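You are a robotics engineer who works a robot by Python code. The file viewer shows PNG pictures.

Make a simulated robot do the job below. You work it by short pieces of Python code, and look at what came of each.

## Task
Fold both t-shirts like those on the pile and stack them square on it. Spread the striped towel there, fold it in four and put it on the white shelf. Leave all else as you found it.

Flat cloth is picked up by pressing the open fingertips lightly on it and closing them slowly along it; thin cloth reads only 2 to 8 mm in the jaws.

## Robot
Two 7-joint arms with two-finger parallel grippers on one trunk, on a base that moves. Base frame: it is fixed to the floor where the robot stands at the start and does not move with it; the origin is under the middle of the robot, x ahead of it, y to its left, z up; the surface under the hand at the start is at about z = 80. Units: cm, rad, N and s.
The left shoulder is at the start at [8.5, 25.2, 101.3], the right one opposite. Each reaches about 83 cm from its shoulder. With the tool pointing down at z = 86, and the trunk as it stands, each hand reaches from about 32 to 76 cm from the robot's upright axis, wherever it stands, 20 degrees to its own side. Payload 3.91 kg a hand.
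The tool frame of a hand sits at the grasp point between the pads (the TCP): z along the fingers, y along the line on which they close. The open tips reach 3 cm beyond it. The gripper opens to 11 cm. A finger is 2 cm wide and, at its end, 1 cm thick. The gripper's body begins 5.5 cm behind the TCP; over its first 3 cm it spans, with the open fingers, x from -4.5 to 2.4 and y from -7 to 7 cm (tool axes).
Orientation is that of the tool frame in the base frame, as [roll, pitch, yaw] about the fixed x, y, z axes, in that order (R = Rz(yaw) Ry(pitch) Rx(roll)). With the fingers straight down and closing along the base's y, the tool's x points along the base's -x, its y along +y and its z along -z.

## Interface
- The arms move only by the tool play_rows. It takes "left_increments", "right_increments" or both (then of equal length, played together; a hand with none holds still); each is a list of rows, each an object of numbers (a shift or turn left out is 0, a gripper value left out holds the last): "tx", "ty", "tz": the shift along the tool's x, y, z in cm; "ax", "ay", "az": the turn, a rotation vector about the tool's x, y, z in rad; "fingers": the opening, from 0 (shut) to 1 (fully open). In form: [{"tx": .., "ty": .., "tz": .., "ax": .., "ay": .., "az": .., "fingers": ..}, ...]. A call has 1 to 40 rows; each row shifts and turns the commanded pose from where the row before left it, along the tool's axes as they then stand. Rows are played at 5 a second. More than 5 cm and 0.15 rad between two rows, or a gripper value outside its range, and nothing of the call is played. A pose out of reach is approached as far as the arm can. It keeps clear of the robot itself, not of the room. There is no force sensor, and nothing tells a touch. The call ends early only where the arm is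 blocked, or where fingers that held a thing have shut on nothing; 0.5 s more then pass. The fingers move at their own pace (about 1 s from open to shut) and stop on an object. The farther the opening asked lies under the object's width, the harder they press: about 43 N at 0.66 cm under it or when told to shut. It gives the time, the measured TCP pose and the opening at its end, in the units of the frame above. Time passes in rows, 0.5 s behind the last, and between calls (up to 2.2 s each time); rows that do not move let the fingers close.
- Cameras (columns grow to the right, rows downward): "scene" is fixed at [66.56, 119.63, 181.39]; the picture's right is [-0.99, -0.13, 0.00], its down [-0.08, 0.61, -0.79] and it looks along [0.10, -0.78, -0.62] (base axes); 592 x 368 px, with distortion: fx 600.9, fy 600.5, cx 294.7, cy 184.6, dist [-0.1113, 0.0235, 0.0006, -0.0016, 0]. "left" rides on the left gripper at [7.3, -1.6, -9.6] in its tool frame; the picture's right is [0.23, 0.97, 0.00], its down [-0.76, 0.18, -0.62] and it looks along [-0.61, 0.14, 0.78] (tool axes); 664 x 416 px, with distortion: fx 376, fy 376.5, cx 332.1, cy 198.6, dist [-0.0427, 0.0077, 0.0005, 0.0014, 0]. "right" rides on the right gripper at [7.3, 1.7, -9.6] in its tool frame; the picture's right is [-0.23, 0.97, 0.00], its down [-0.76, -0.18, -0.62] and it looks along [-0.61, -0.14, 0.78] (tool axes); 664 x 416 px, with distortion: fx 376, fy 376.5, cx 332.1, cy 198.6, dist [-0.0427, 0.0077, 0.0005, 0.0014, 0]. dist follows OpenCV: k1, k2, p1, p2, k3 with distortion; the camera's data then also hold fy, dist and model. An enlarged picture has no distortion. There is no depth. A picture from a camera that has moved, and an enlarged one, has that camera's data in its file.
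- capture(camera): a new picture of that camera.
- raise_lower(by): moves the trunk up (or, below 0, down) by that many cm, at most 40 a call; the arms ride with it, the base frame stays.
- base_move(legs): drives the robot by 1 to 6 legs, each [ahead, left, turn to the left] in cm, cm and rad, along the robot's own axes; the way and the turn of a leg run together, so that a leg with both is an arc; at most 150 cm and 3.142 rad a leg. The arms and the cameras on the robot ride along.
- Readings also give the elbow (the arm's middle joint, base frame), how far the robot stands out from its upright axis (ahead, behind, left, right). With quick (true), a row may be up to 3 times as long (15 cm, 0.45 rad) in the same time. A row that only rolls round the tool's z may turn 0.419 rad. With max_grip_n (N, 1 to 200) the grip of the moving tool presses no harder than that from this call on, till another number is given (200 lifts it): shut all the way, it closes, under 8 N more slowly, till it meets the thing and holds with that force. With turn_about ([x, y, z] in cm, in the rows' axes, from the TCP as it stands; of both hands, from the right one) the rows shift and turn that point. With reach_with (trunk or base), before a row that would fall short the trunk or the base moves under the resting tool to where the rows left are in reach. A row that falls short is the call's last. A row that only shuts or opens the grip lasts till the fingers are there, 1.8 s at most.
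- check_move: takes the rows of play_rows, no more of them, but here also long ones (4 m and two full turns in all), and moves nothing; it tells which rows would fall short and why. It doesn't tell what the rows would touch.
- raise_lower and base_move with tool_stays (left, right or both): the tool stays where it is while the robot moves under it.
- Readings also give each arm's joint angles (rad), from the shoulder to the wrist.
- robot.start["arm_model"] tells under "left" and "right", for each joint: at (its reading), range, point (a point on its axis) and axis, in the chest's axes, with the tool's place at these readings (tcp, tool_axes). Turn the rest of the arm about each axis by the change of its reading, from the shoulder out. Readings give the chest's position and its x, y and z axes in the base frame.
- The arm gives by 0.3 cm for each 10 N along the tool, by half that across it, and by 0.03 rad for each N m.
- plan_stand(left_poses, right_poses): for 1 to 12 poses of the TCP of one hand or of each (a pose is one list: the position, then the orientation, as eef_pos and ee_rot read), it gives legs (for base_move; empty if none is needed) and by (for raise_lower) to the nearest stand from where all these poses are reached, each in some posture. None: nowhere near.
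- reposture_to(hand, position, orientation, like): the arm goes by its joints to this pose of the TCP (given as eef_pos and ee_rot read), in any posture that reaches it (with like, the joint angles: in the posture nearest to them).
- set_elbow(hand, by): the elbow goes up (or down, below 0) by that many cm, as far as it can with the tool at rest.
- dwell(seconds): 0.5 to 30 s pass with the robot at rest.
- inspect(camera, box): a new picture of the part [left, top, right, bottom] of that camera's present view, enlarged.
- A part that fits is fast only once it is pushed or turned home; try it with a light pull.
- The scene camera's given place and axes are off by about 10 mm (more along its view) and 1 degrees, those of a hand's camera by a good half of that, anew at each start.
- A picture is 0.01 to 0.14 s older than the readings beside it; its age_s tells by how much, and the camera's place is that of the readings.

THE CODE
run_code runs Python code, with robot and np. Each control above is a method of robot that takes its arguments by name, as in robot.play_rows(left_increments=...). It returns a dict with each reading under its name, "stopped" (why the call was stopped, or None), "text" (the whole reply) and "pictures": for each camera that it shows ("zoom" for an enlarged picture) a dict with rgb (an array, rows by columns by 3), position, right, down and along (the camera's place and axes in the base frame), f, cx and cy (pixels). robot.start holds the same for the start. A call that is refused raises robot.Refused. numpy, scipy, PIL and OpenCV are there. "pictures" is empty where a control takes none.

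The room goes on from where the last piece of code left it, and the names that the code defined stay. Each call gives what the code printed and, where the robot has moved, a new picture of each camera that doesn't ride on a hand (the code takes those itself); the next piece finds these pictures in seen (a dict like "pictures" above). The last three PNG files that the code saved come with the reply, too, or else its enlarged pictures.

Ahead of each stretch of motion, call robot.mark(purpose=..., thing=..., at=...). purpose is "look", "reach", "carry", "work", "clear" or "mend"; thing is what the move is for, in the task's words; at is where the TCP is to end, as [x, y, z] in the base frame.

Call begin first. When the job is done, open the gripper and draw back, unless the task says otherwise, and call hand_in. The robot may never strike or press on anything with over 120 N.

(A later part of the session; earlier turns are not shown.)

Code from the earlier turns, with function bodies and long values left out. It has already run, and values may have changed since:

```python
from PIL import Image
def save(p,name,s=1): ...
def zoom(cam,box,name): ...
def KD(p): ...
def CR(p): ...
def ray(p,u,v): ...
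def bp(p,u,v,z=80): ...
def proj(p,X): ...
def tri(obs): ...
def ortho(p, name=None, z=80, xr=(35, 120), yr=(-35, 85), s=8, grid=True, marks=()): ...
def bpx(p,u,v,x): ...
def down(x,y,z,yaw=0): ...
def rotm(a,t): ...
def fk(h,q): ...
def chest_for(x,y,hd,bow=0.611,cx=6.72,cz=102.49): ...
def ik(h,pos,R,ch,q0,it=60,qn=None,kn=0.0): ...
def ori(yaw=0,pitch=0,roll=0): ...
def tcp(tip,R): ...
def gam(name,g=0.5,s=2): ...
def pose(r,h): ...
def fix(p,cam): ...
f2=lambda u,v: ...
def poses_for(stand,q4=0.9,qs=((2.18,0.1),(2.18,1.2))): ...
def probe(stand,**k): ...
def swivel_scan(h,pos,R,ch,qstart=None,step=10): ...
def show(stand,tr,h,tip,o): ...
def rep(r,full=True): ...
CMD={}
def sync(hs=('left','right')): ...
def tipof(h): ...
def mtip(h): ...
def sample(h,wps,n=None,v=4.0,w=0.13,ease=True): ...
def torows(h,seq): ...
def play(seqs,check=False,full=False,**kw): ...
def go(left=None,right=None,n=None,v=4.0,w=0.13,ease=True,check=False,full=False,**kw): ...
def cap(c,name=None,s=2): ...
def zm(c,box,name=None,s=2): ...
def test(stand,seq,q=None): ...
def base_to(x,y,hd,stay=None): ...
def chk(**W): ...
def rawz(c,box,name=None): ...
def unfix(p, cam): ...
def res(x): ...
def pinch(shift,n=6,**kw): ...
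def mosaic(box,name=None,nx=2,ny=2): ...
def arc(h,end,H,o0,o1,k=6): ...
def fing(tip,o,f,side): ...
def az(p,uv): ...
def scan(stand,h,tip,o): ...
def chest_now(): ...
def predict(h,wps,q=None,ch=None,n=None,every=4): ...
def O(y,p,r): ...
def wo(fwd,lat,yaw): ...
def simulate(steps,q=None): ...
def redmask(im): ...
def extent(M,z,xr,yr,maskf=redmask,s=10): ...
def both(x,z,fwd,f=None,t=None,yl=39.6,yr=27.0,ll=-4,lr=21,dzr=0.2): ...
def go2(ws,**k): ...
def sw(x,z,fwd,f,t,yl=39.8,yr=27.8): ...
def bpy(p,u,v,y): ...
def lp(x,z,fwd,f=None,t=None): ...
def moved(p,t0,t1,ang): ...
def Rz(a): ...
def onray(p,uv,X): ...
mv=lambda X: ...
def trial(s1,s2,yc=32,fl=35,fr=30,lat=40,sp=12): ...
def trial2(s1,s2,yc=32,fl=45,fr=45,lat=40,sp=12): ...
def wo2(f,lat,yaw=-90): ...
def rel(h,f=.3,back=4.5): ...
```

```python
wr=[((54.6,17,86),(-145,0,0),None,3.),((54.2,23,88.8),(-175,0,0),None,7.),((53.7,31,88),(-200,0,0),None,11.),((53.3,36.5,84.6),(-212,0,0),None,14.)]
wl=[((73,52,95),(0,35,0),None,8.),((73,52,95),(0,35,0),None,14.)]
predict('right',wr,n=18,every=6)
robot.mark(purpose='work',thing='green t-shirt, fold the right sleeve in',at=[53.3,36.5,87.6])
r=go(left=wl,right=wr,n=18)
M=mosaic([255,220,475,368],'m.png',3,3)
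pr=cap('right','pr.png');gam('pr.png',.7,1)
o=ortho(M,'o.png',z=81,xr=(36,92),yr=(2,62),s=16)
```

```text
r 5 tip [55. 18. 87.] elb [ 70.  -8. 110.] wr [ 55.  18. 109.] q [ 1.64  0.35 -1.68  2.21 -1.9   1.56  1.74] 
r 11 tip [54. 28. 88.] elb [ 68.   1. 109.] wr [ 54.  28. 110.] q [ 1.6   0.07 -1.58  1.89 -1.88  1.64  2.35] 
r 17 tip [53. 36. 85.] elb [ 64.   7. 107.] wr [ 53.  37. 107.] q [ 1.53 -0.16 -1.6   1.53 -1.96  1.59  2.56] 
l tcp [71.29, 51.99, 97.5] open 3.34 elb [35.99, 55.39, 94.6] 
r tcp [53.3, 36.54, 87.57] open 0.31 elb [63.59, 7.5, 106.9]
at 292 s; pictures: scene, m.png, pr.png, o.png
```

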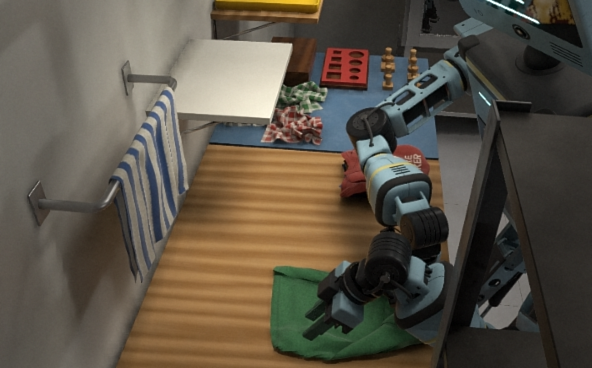

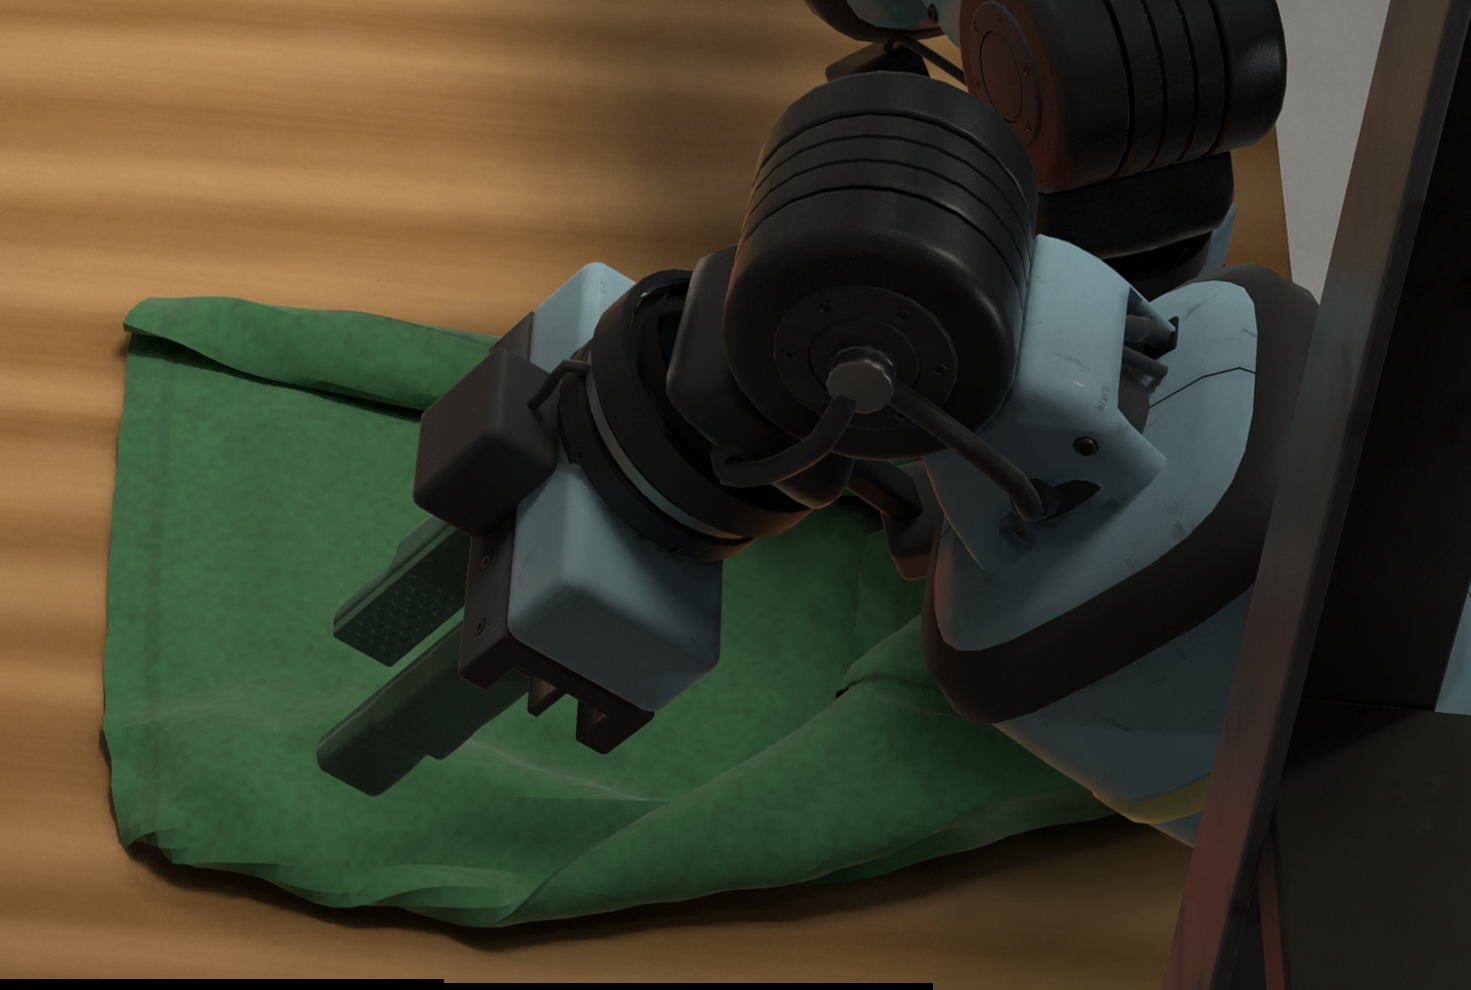

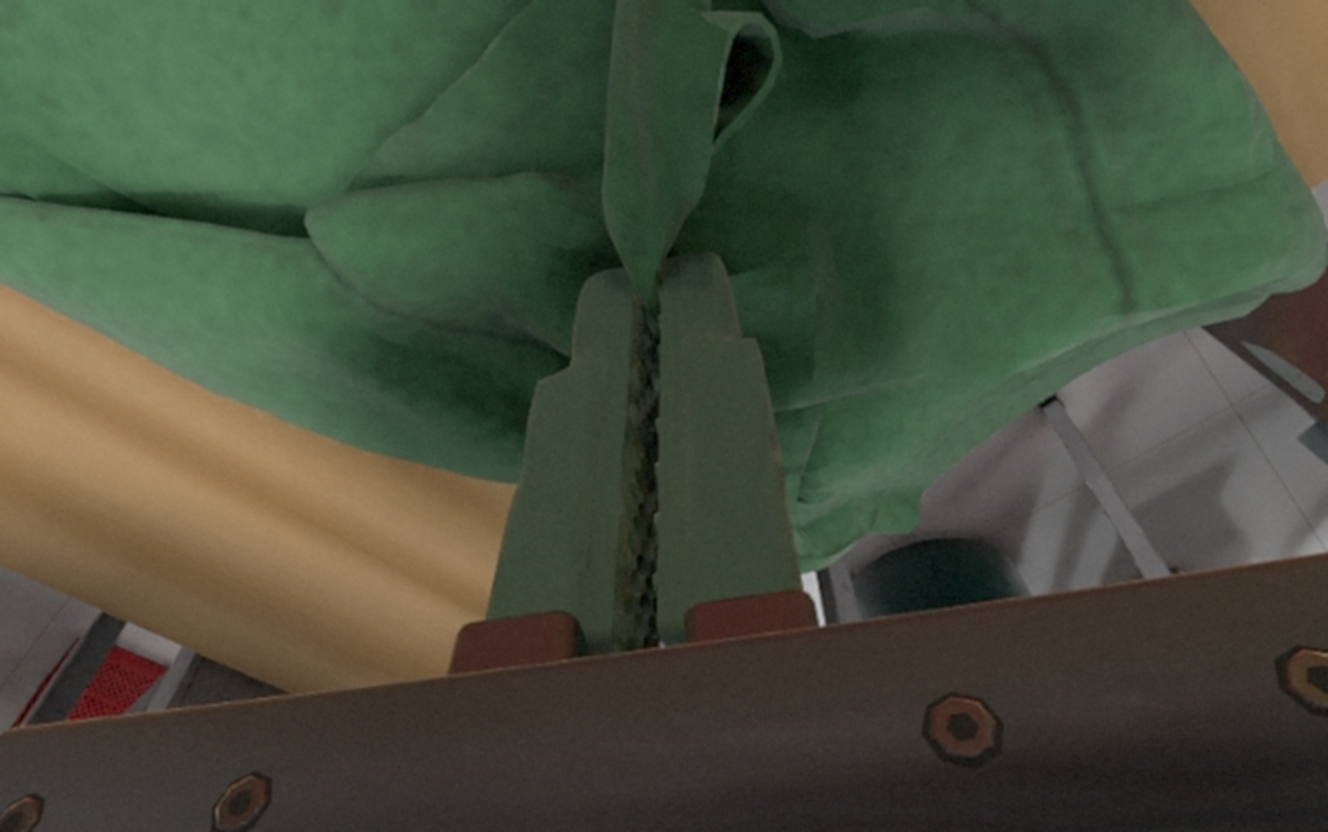

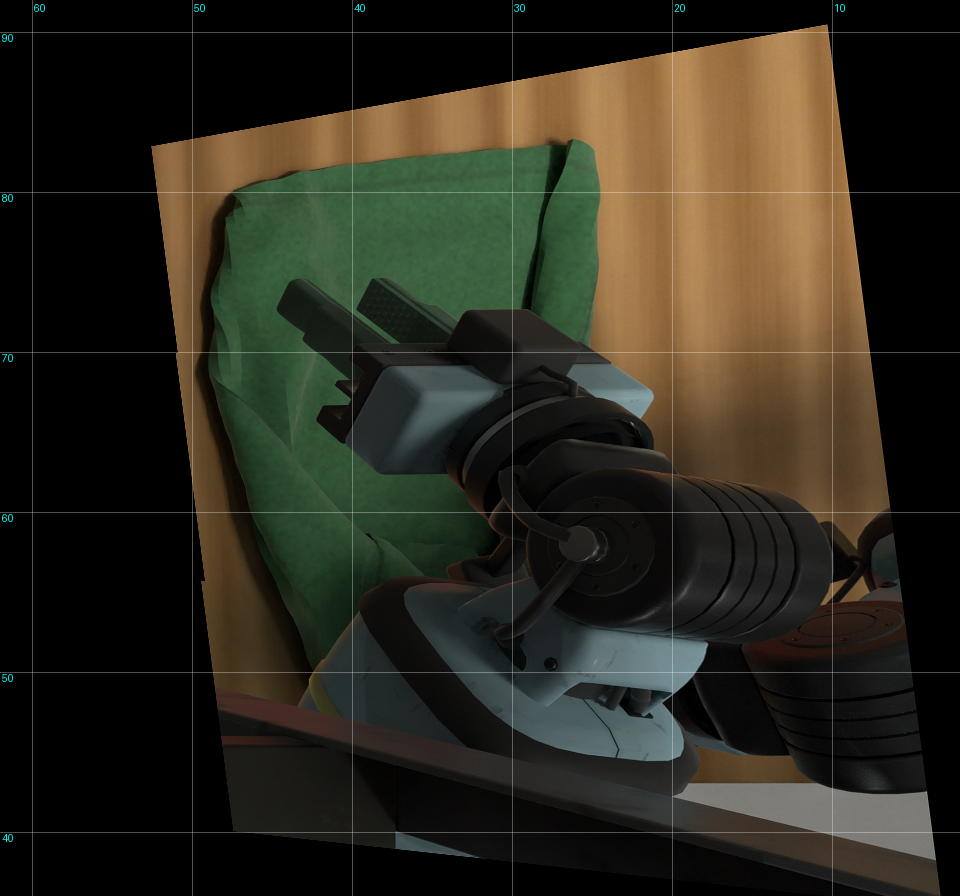

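```python
a=ortho(pr,'a.png',z=81.6,xr=(36,68),yr=(20,52),s=28);gam('a.png',.7,1)
pl=cap('left','pl.png');gam('pl.png',.7,1)
```

```text
at 292 s; pictures: a.png, pl.png
```

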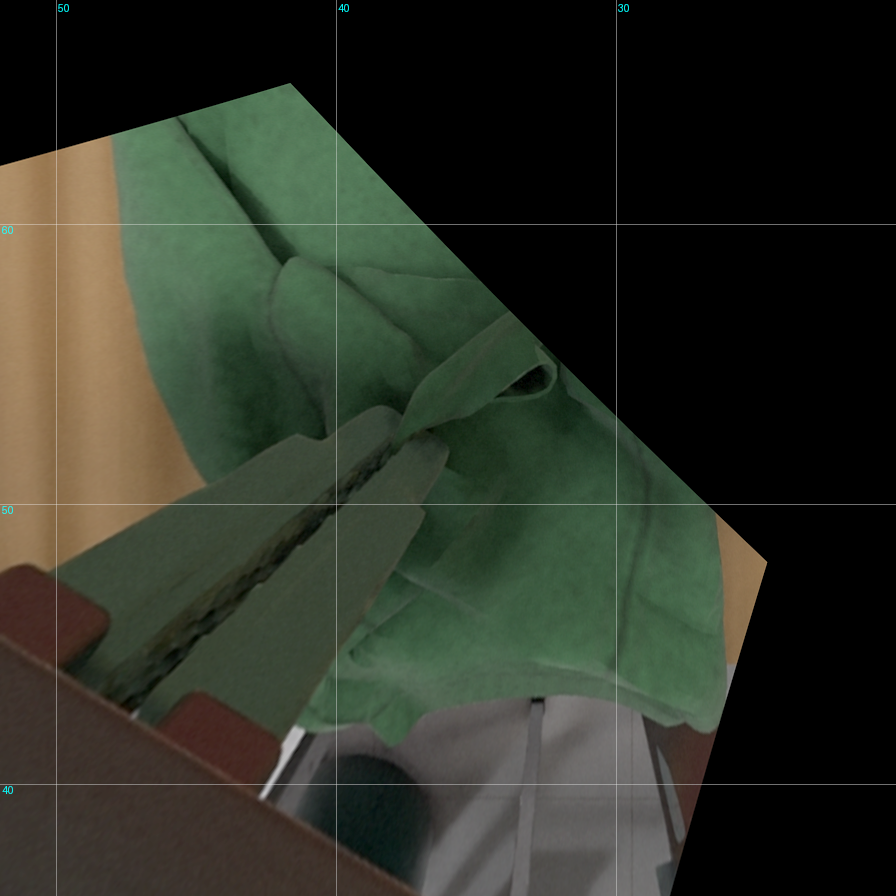

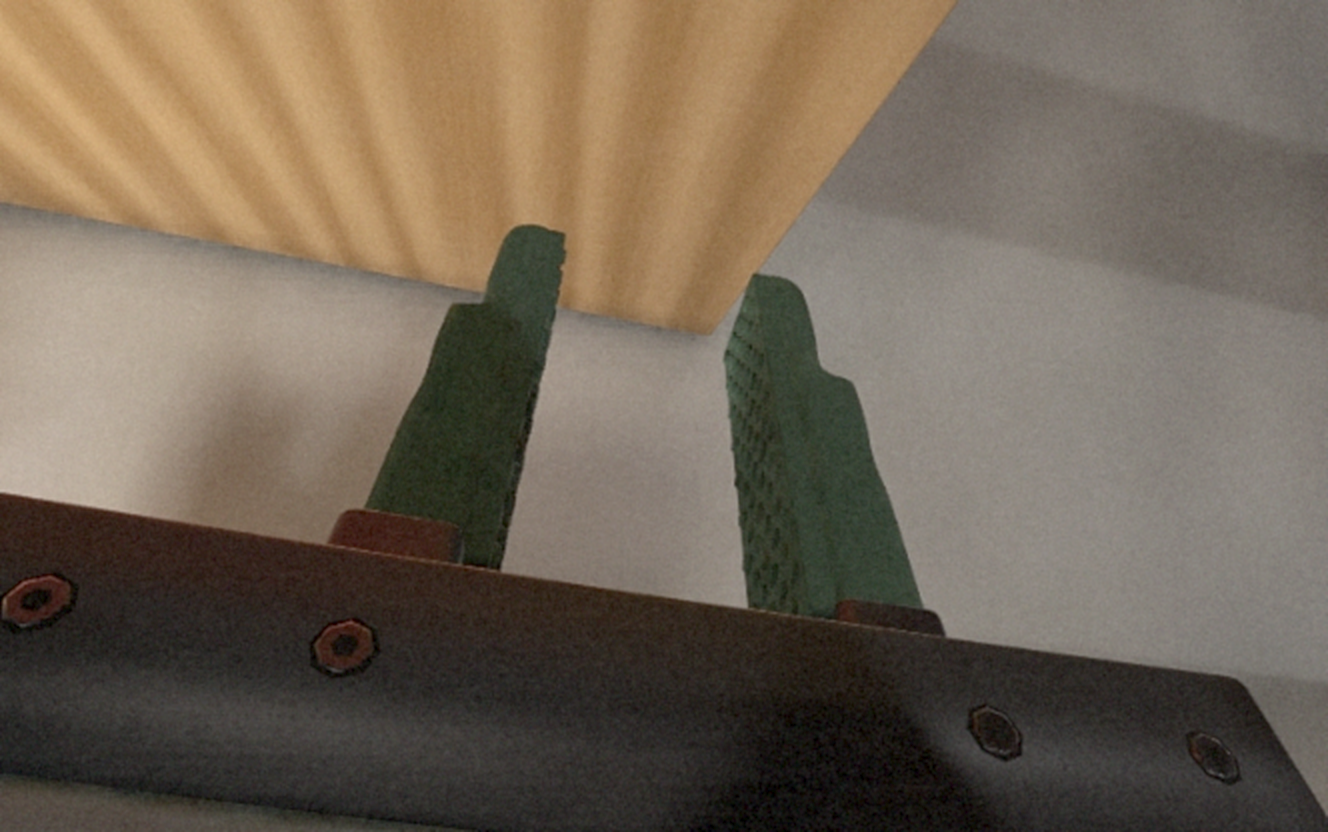

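```python
R=ori(-212,0,-8);a=np.array([53.0,34.2,83.0]);print(R[:,1],R[:,2])
R=ori(-212,0,10);print(R[:,1],R[:,2])
wr=[(a,R,None,3.),(a+np.array([0.4,0.7,0.1]),R,.26,6.5),(a+np.array([0.6,0.9,4.5]),R,.3,9.),((62,27,92),(-140,5,0),.3,16.),((73,24,91),(-60,12,0),.3,25.),((77,25,88),(0,15,0),.28,32.)]
predict('right',wr,n=36,every=6)
```

```text
[-0.52 -0.84 -0.14] [ 0.07  0.12 -0.99]
[-0.52 -0.84  0.17] [-0.09 -0.15 -0.98]
r 5 tip [53. 34. 83.] elb [ 63.   8. 106.] wr [ 55.  38. 105.] q [ 1.49 -0.17 -1.59  1.42 -1.86  1.67  2.49] 
r 11 tip [54. 35. 88.] elb [ 64.   8. 109.] wr [ 56.  38. 110.] q [ 1.58 -0.18 -1.52  1.46 -1.79  1.74  2.38] 
r 17 tip [62. 27. 92.] elb [ 70.  -2. 112.] wr [ 63.  28. 114.] q [ 1.69  0.17 -1.49  1.73 -1.71  1.68  1.18] 
r 23 tip [70. 24. 91.] elb [ 70.  -3. 115.] wr [ 69.  28. 113.] q [ 1.78  0.2  -1.58  1.57 -1.73  1.71  0.02] 
r 29 tip [75. 24. 90.] elb [ 71.  -4. 116.] wr [ 71.  27. 112.] q [ 1.82  0.22 -1.68  1.55 -1.84  1.58 -0.85] 
r 35 tip [77. 25. 88.] elb [ 71.  -5. 116.] wr [ 71.  25. 109.] q [ 1.82  0.27 -1.76  1.59 -1.93  1.39 -1.43]
at 292 s; pictures: none, as the robot has not moved
```

```python
R=ori(-212,0,10)
wr=[(a,R,None,3.),(a+np.array([0.4,0.7,0.1]),R,.26,6.5),(a+np.array([0.6,0.9,4.5]),R,.3,9.),((64,30,91),(-195,-5,0),.3,13.),((80,27,89),(-180,-10,0),.3,18.)]
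wl=[((73,52,95),(0,35,0),None,11.),((67.5,48.6,86),(0,25,0),.26,18.)]
predict('right',wr,n=22,every=11)
robot.mark(purpose='reach',thing='green t-shirt, sides near the hem',at=[79.5,27,92])
r=go(left=wl,right=wr,n=22)
M=mosaic([255,220,475,368],'m.png',3,3)
pr=cap('right','pr.png');gam('pr.png',.7,1)
pl=cap('left','pl.png');gam('pl.png',.7,1)
```

```text
r 10 tip [54. 35. 88.] elb [ 64.   9. 108.] wr [ 56.  38. 109.] q [ 1.56 -0.19 -1.52  1.43 -1.8   1.74  2.5 ] 
r 21 tip [80. 27. 89.] elb [ 70.  -3. 113.] wr [ 76.  27. 111.] q [ 1.72  0.21 -1.55  1.35 -1.93  1.49  1.48] 
l tcp [66.16, 48.53, 88.74] open 2.75 elb [31.29, 53.91, 91.59] 
r tcp [79.5, 27.04, 91.97] open 3.3 elb [70.0, -3.01, 113.01]
at 297 s; pictures: scene, m.png, pr.png, pl.png
```

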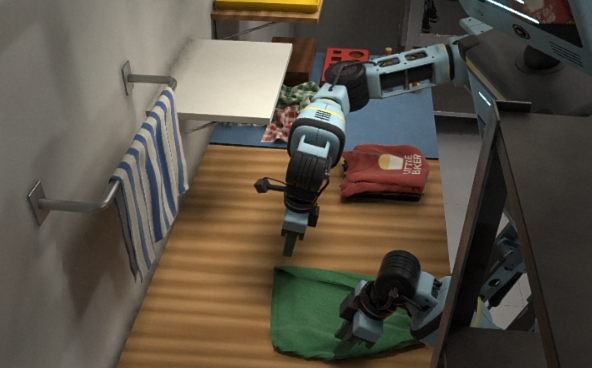

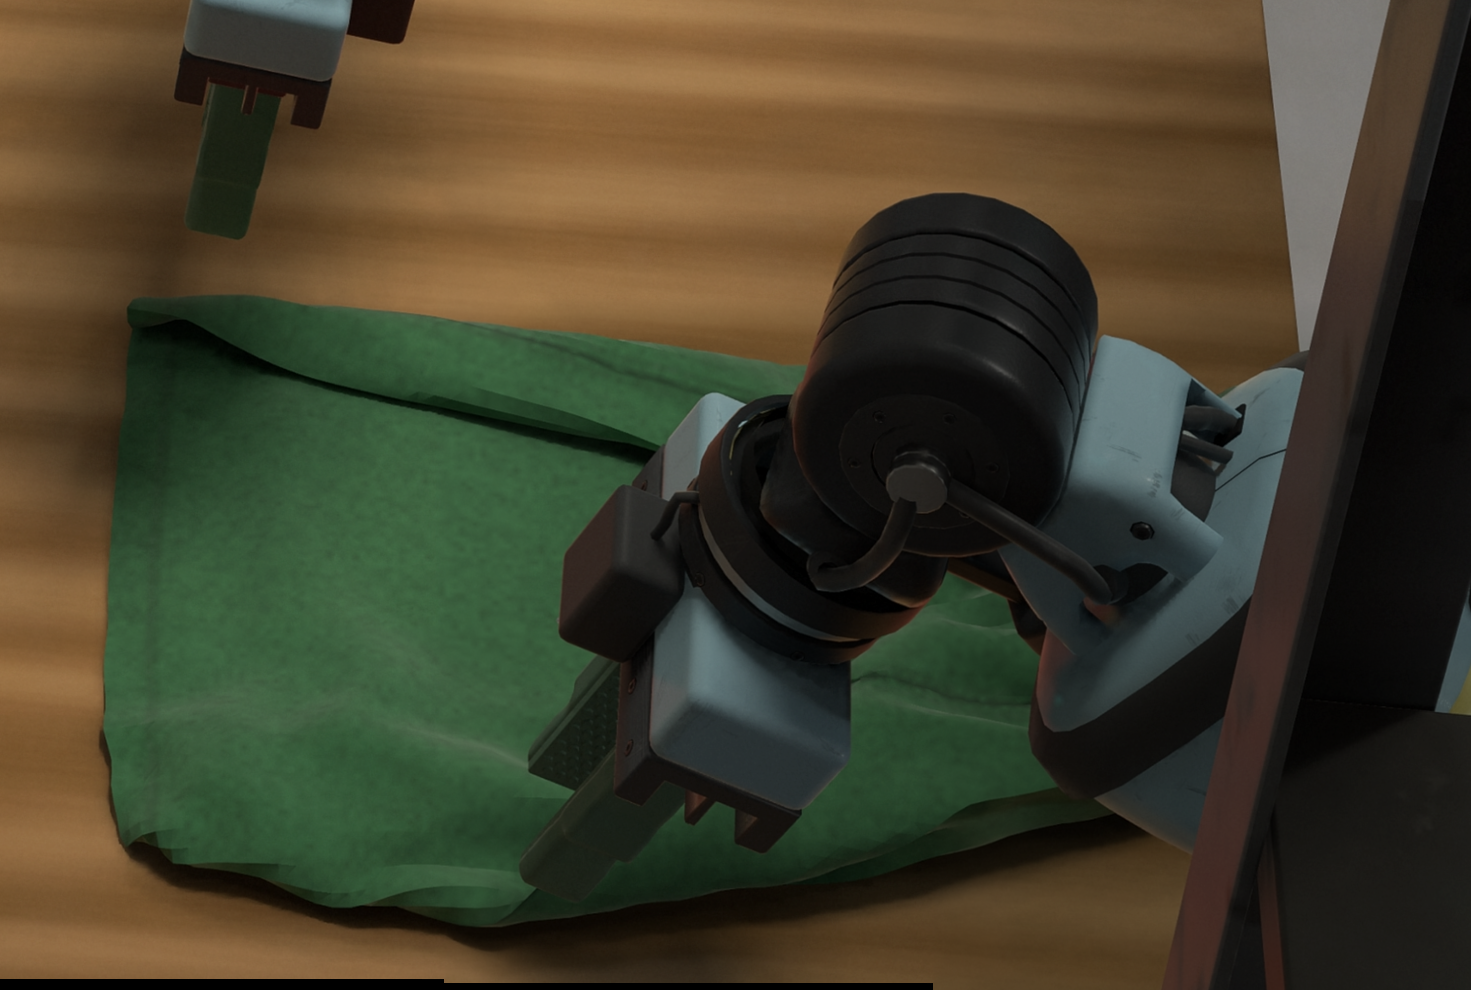

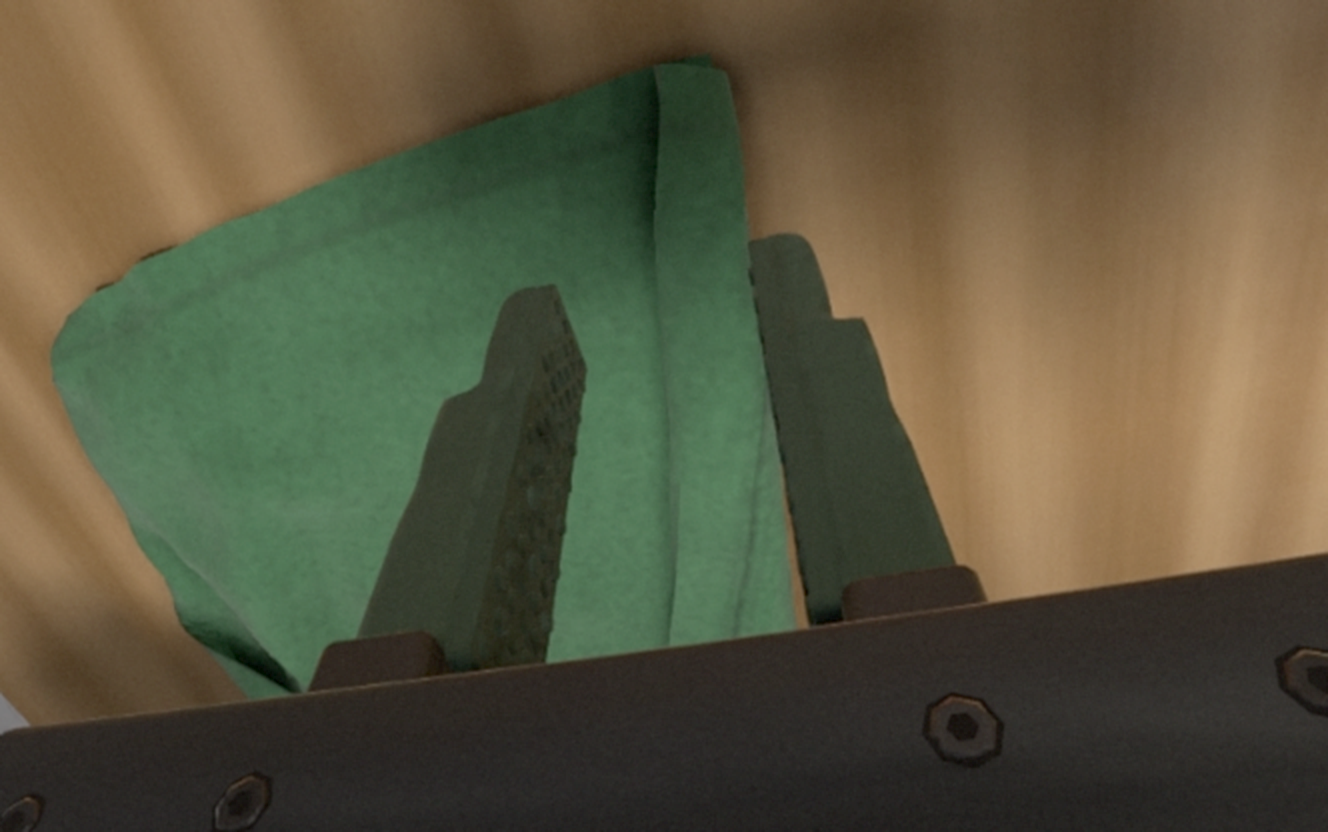

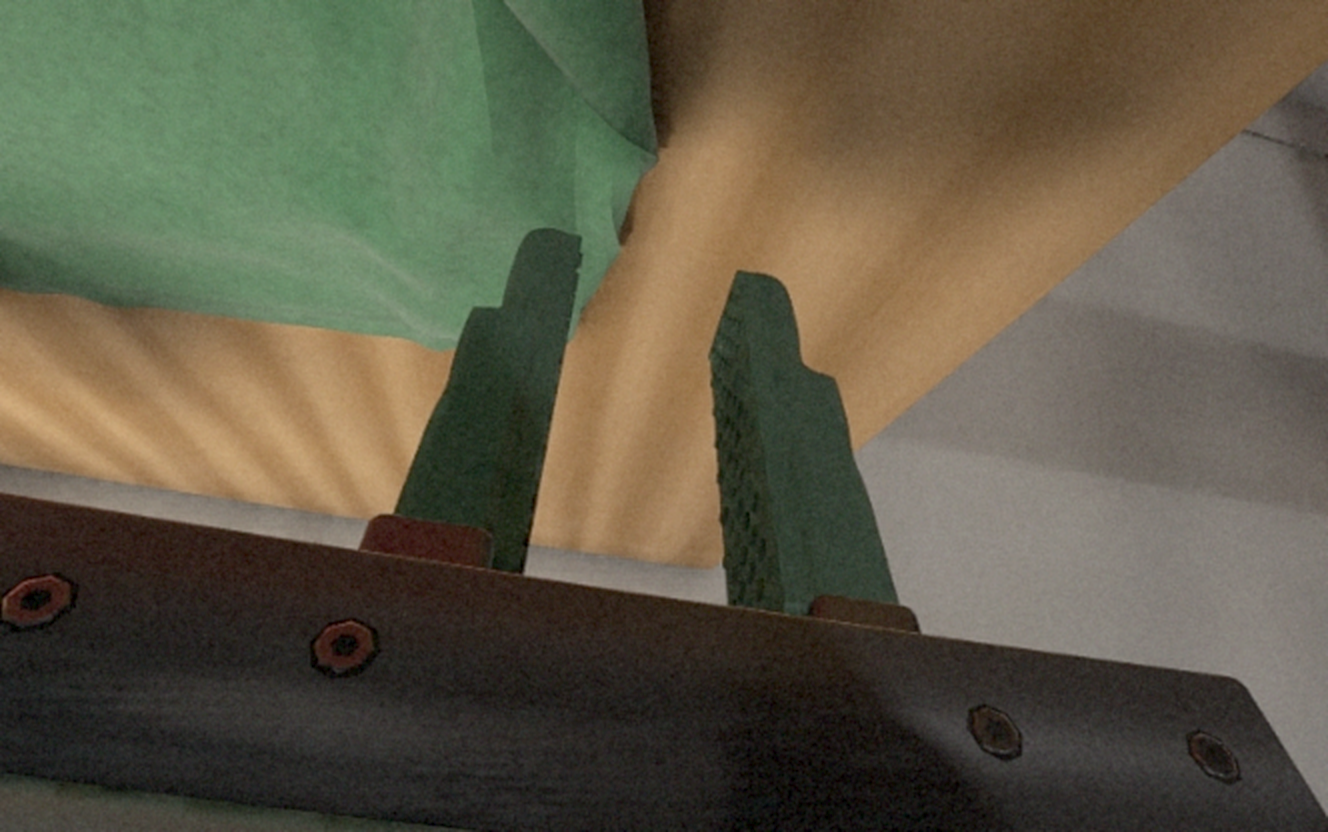

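```python
a=ortho(pr,'a.png',z=81.6,xr=(56,88),yr=(20,54),s=26);gam('a.png',.7,1)
print(tri([(M,130,326),(pr,*f2(656,66))]),tri([(M,500,921),(pl,*f2(657,157))]))
o=ortho(M,'o.png',z=81.3,xr=(36,92),yr=(2,62),s=16)
```

```text
(array([83.16, 26.58, 81.23]), [0.1458836010517668, 0.14588360105175535]) (array([68.61, 48.6 , 81.15]), [0.22843730316560265, 0.22843730316560967])
at 297 s; pictures: a.png, o.png
```

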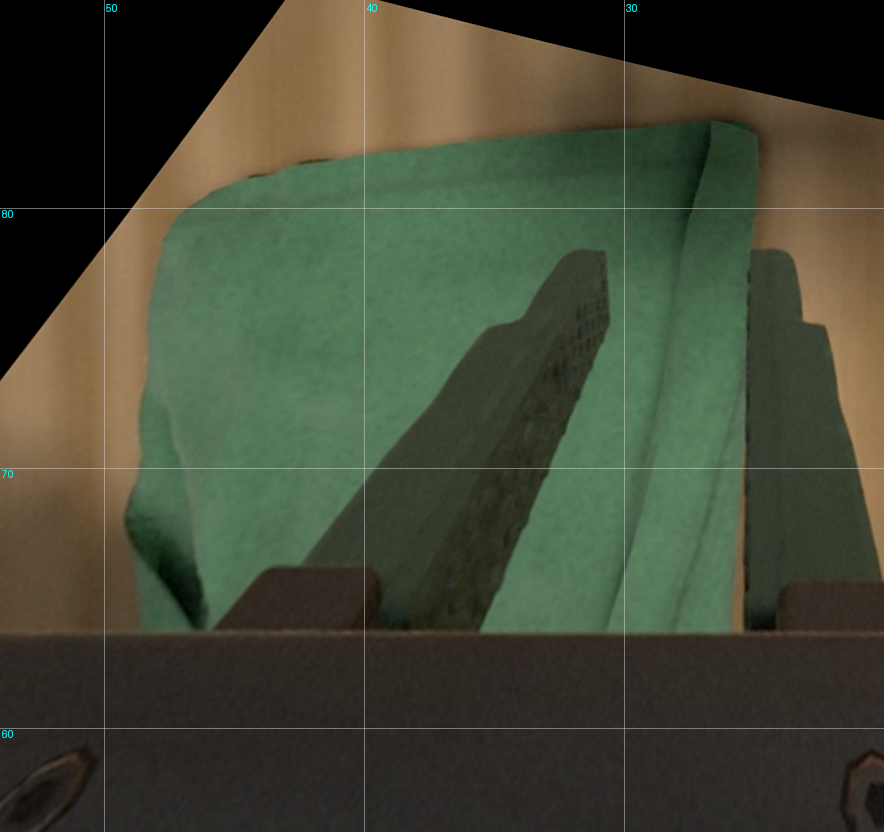

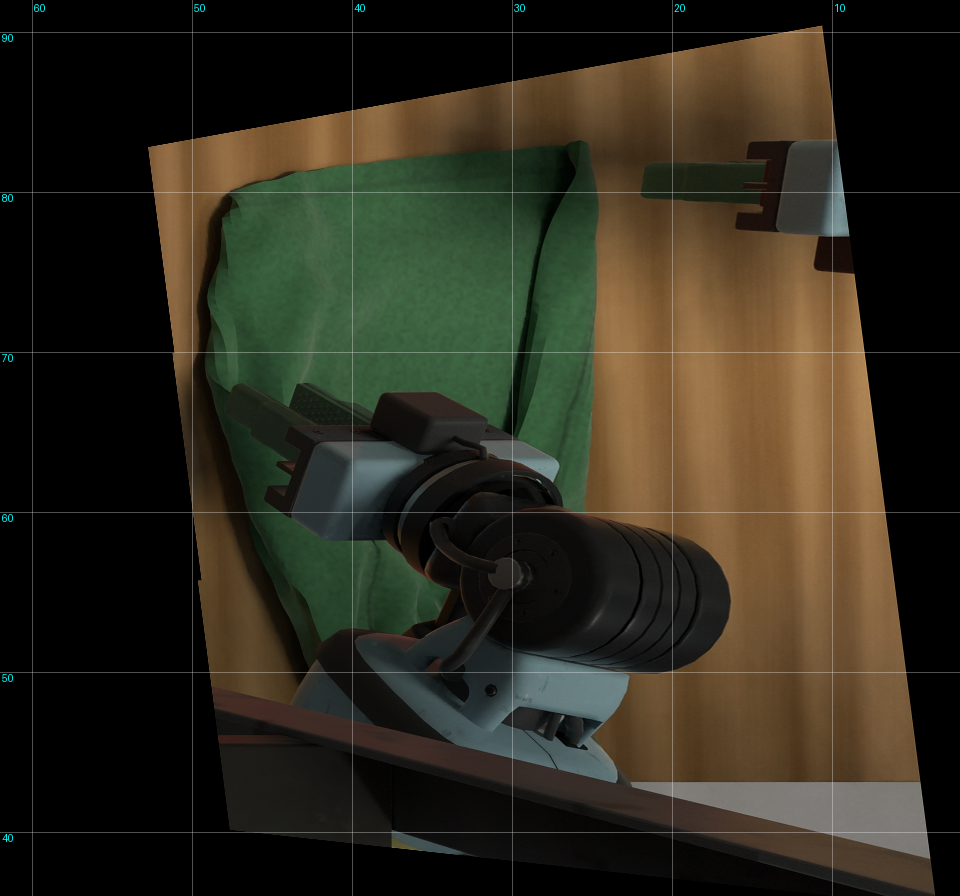

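```python
OR=(-180,-10,0);OL=(0,25,0)
wr=[((78.2,26.7,84),OR,0.,3.),((78,26.7,81.05),OR,0.,5.5)]
wl=[((68.5,48.3,83),OL,.26,3.),((68.7,48.3,80.5),OL,.26,5.5)]
robot.mark(purpose='reach',thing='green t-shirt, sides near the hem',at=[77.5,26.7,84])
r=go(left=wl,right=wr,n=8)
robot.mark(purpose='work',thing='green t-shirt, fold the sides in',at=[78.2,33.4,84])
pL,RL,fL=CMD['left'];pR,RR,_=CMD['right'];n=8
sl=[(pL+np.array([0,-1.1,0])*min(1,(i+1.5)/6),RL,max(0,fL*(1-(i+1)/6))) for i in range(n)]
sr=[(pR+np.array([.6,6.5,0])*(i+1)/n,RR,0.) for i in range(n)]
r=play({'left':sl,'right':sr})
M=mosaic([255,220,475,368],'m.png',3,3)
pr=cap('right');pl=cap('left')
Image.fromarray(np.hstack([pl['rgb'],pr['rgb']])).save('h.png');gam('h.png',0.7,1)
```

```text
l tcp [67.43, 48.3, 83.41] open 2.75 elb [30.4, 52.8, 90.79] 
r tcp [77.49, 26.71, 84.12] open 0.0 elb [68.99, -3.01, 109.21] 
  dev left [-0.    0.    0.19]
l tcp [67.43, 47.25, 83.36] open 0.22 elb [30.6, 52.3, 90.6] 
r tcp [77.99, 33.2, 84.03] open 0.0 elb [66.49, 4.19, 109.31] 
  dev left [-0.    0.05  0.14]
at 301 s; pictures: scene, m.png, h.png
```

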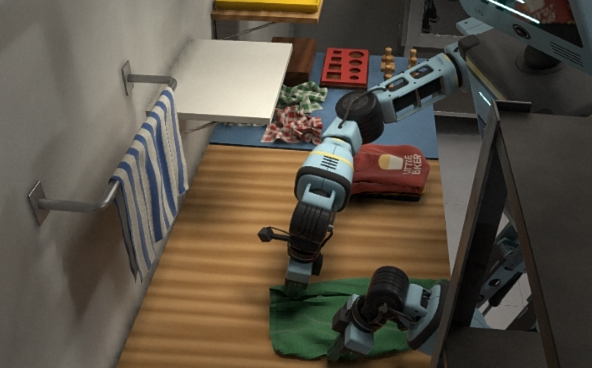

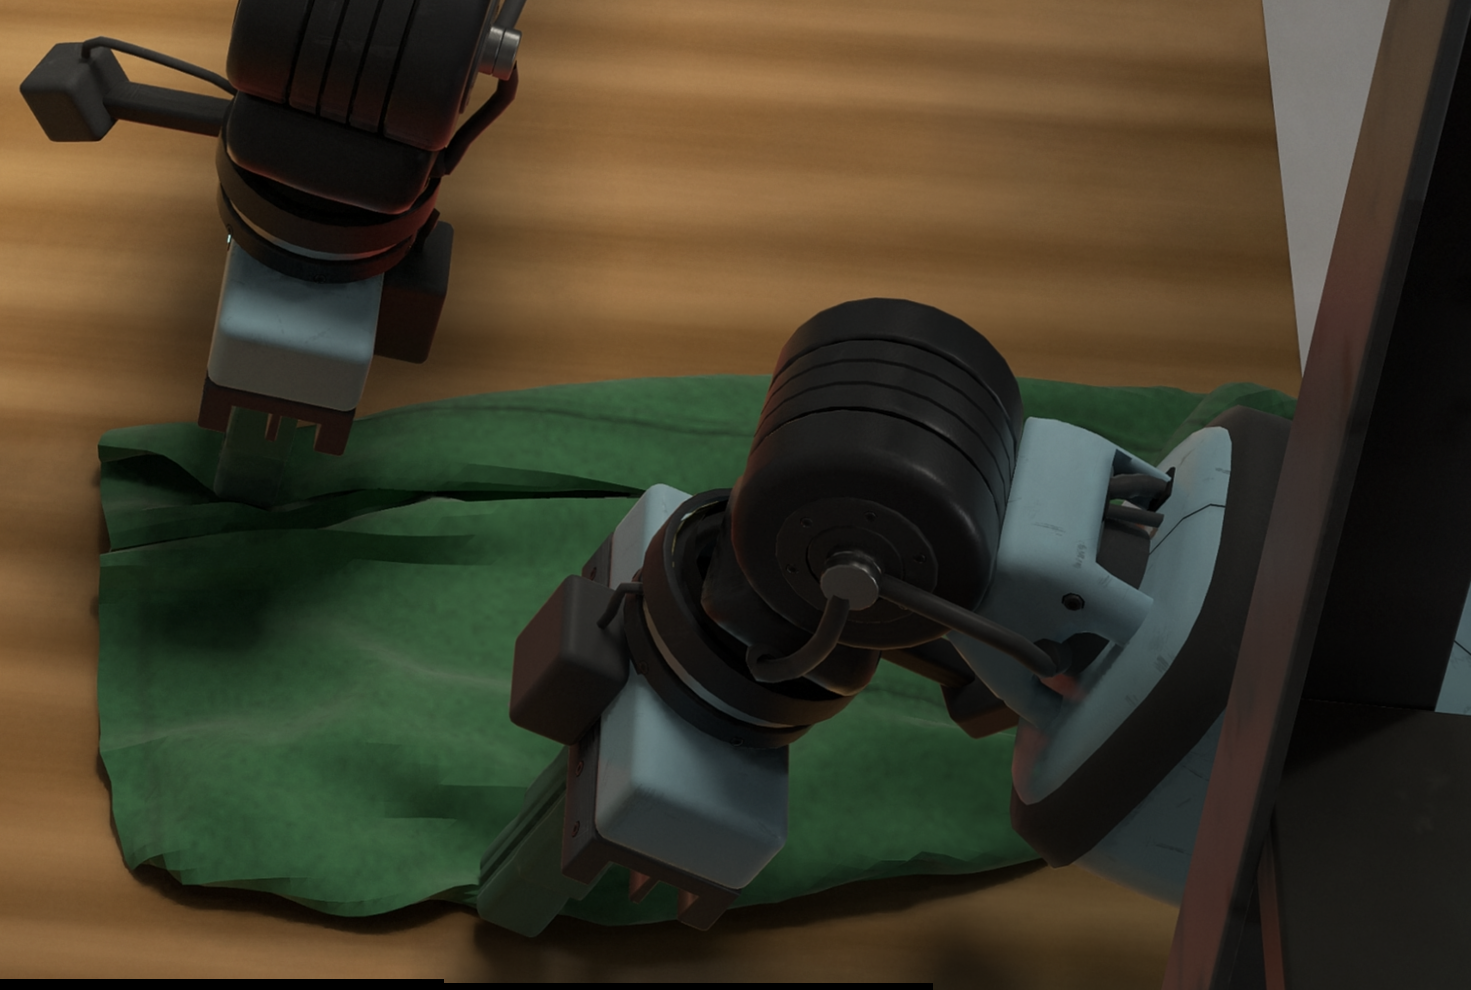

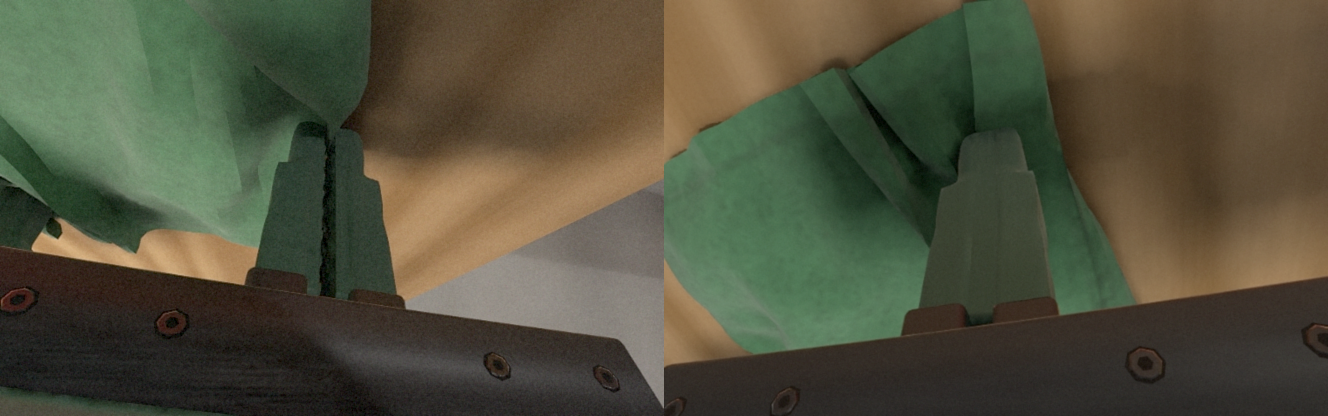

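```python
robot.mark(purpose='mend',thing='green t-shirt, flatten the ridge',at=[77.5,26.4,84])
r=go(right=[((78,26.4,81.0),OR,0.)],n=6)
robot.mark(purpose='work',thing='green t-shirt, fold the left side in',at=[66.7,43.5,91])
wl=[((68.6,47.4,84),(0,25,0),None),((68,44.3,88.5),(0,25,6),None)]
r=go(left=wl,n=7)
M=mosaic([255,220,475,368],'m.png',3,3)
pr=cap('right');pl=cap('left')
Image.fromarray(np.hstack([pl['rgb'],pr['rgb']])).save('h.png');gam('h.png',0.7,1)
```

```text
l tcp [67.43, 47.24, 83.35] open 0.22 elb [30.6, 52.3, 90.6] 
r tcp [77.4, 26.41, 84.02] open 0.0 elb [69.0, -3.39, 109.11] 
l tcp [66.73, 44.07, 91.24] open 0.22 elb [34.5, 51.9, 91.8] 
r tcp [77.42, 26.44, 84.01] open 0.0 elb [69.0, -3.3, 109.1]
at 305 s; pictures: scene, m.png, h.png
```

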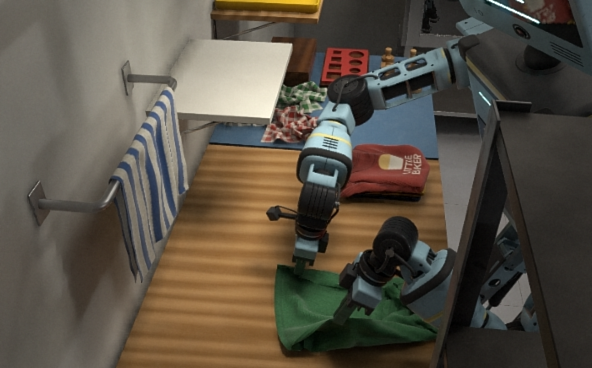

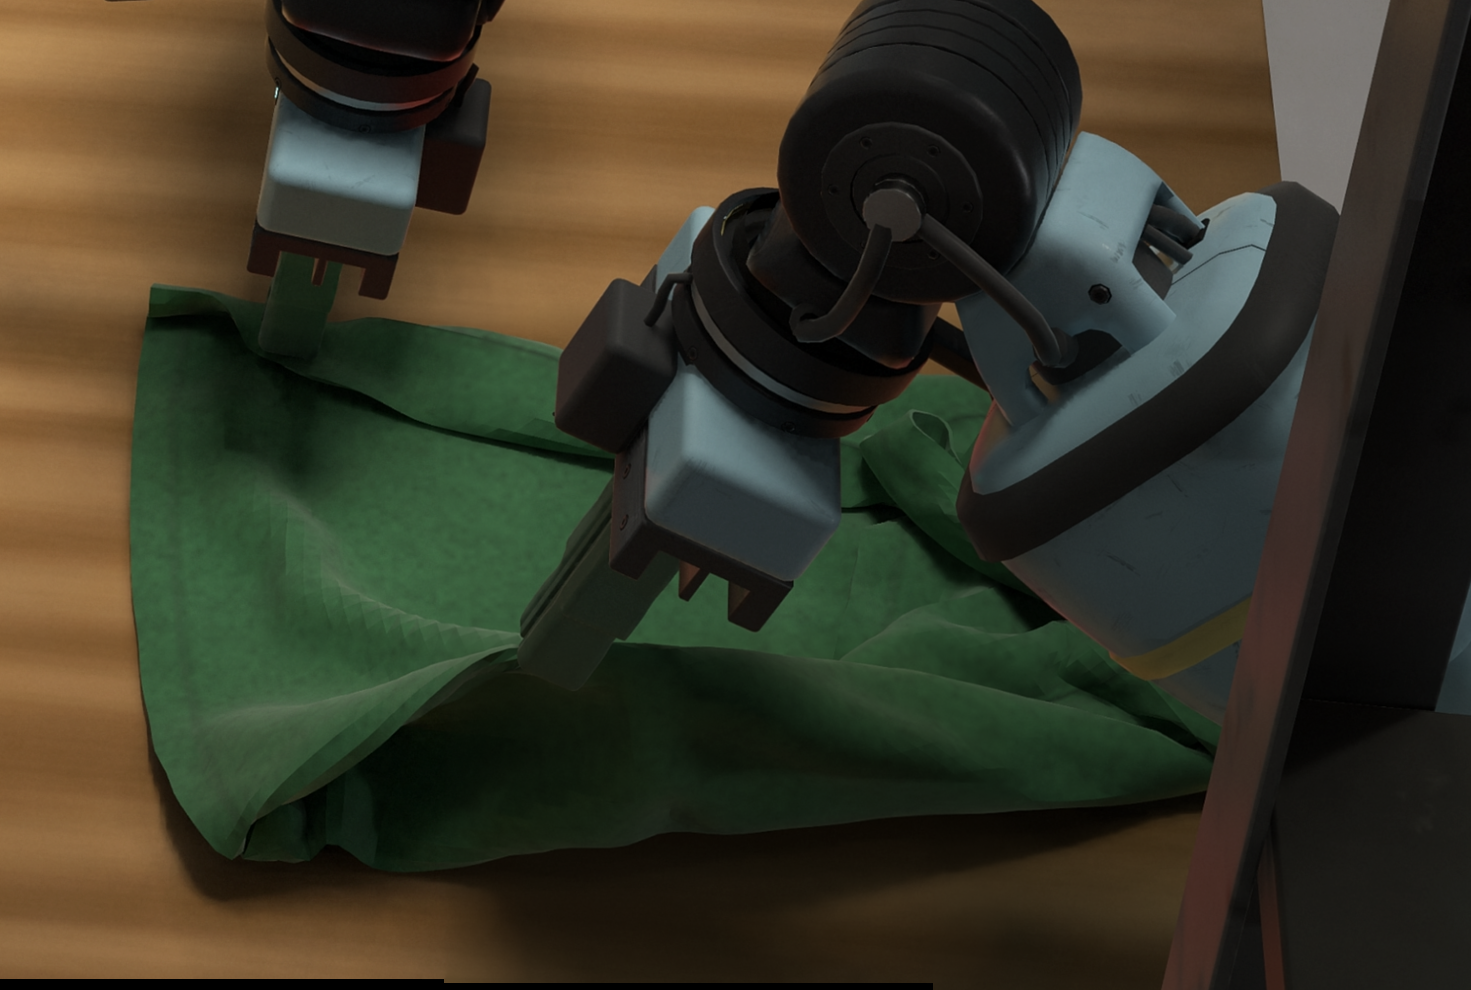

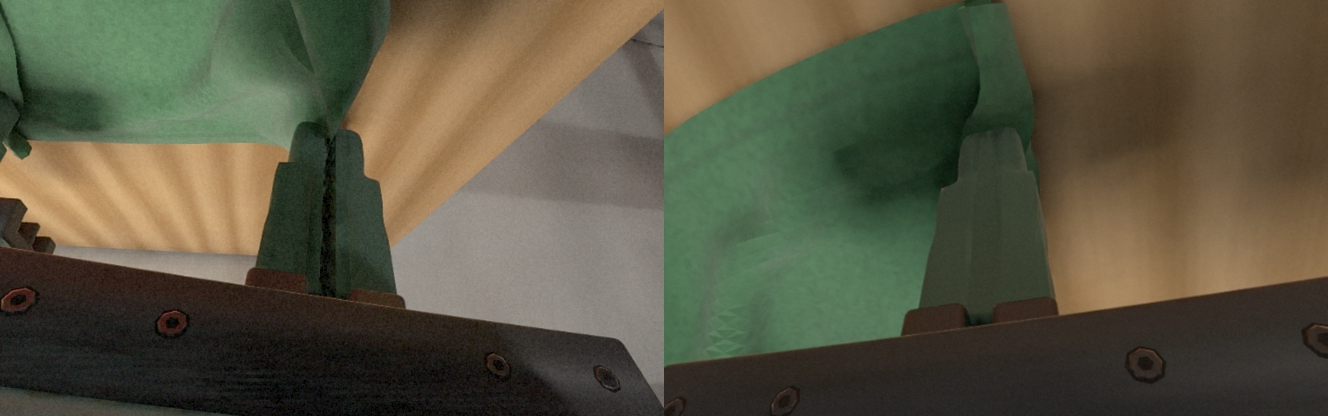

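```python
wl=[((68.8,41.5,86.2),(0,25,12),None),((69.6,40.2,82.4),(0,25,18),None)]
r=go(left=wl,n=6)
M=mosaic([255,220,475,368],'m.png',3,3)
o=ortho(M,'o.png',z=81.3,xr=(36,92),yr=(2,62),s=16)
pr=cap('right');pl=cap('left')
Image.fromarray(np.hstack([pl['rgb'],pr['rgb']])).save('h.png');gam('h.png',0.7,1)
```

```text
l tcp [68.28, 39.42, 84.99] open 0.22 elb [35.3, 48.88, 90.88] 
r tcp [77.42, 26.44, 84.02] open 0.0 elb [69.0, -3.3, 109.1]
at 306 s; pictures: scene, m.png, o.png, h.png
```

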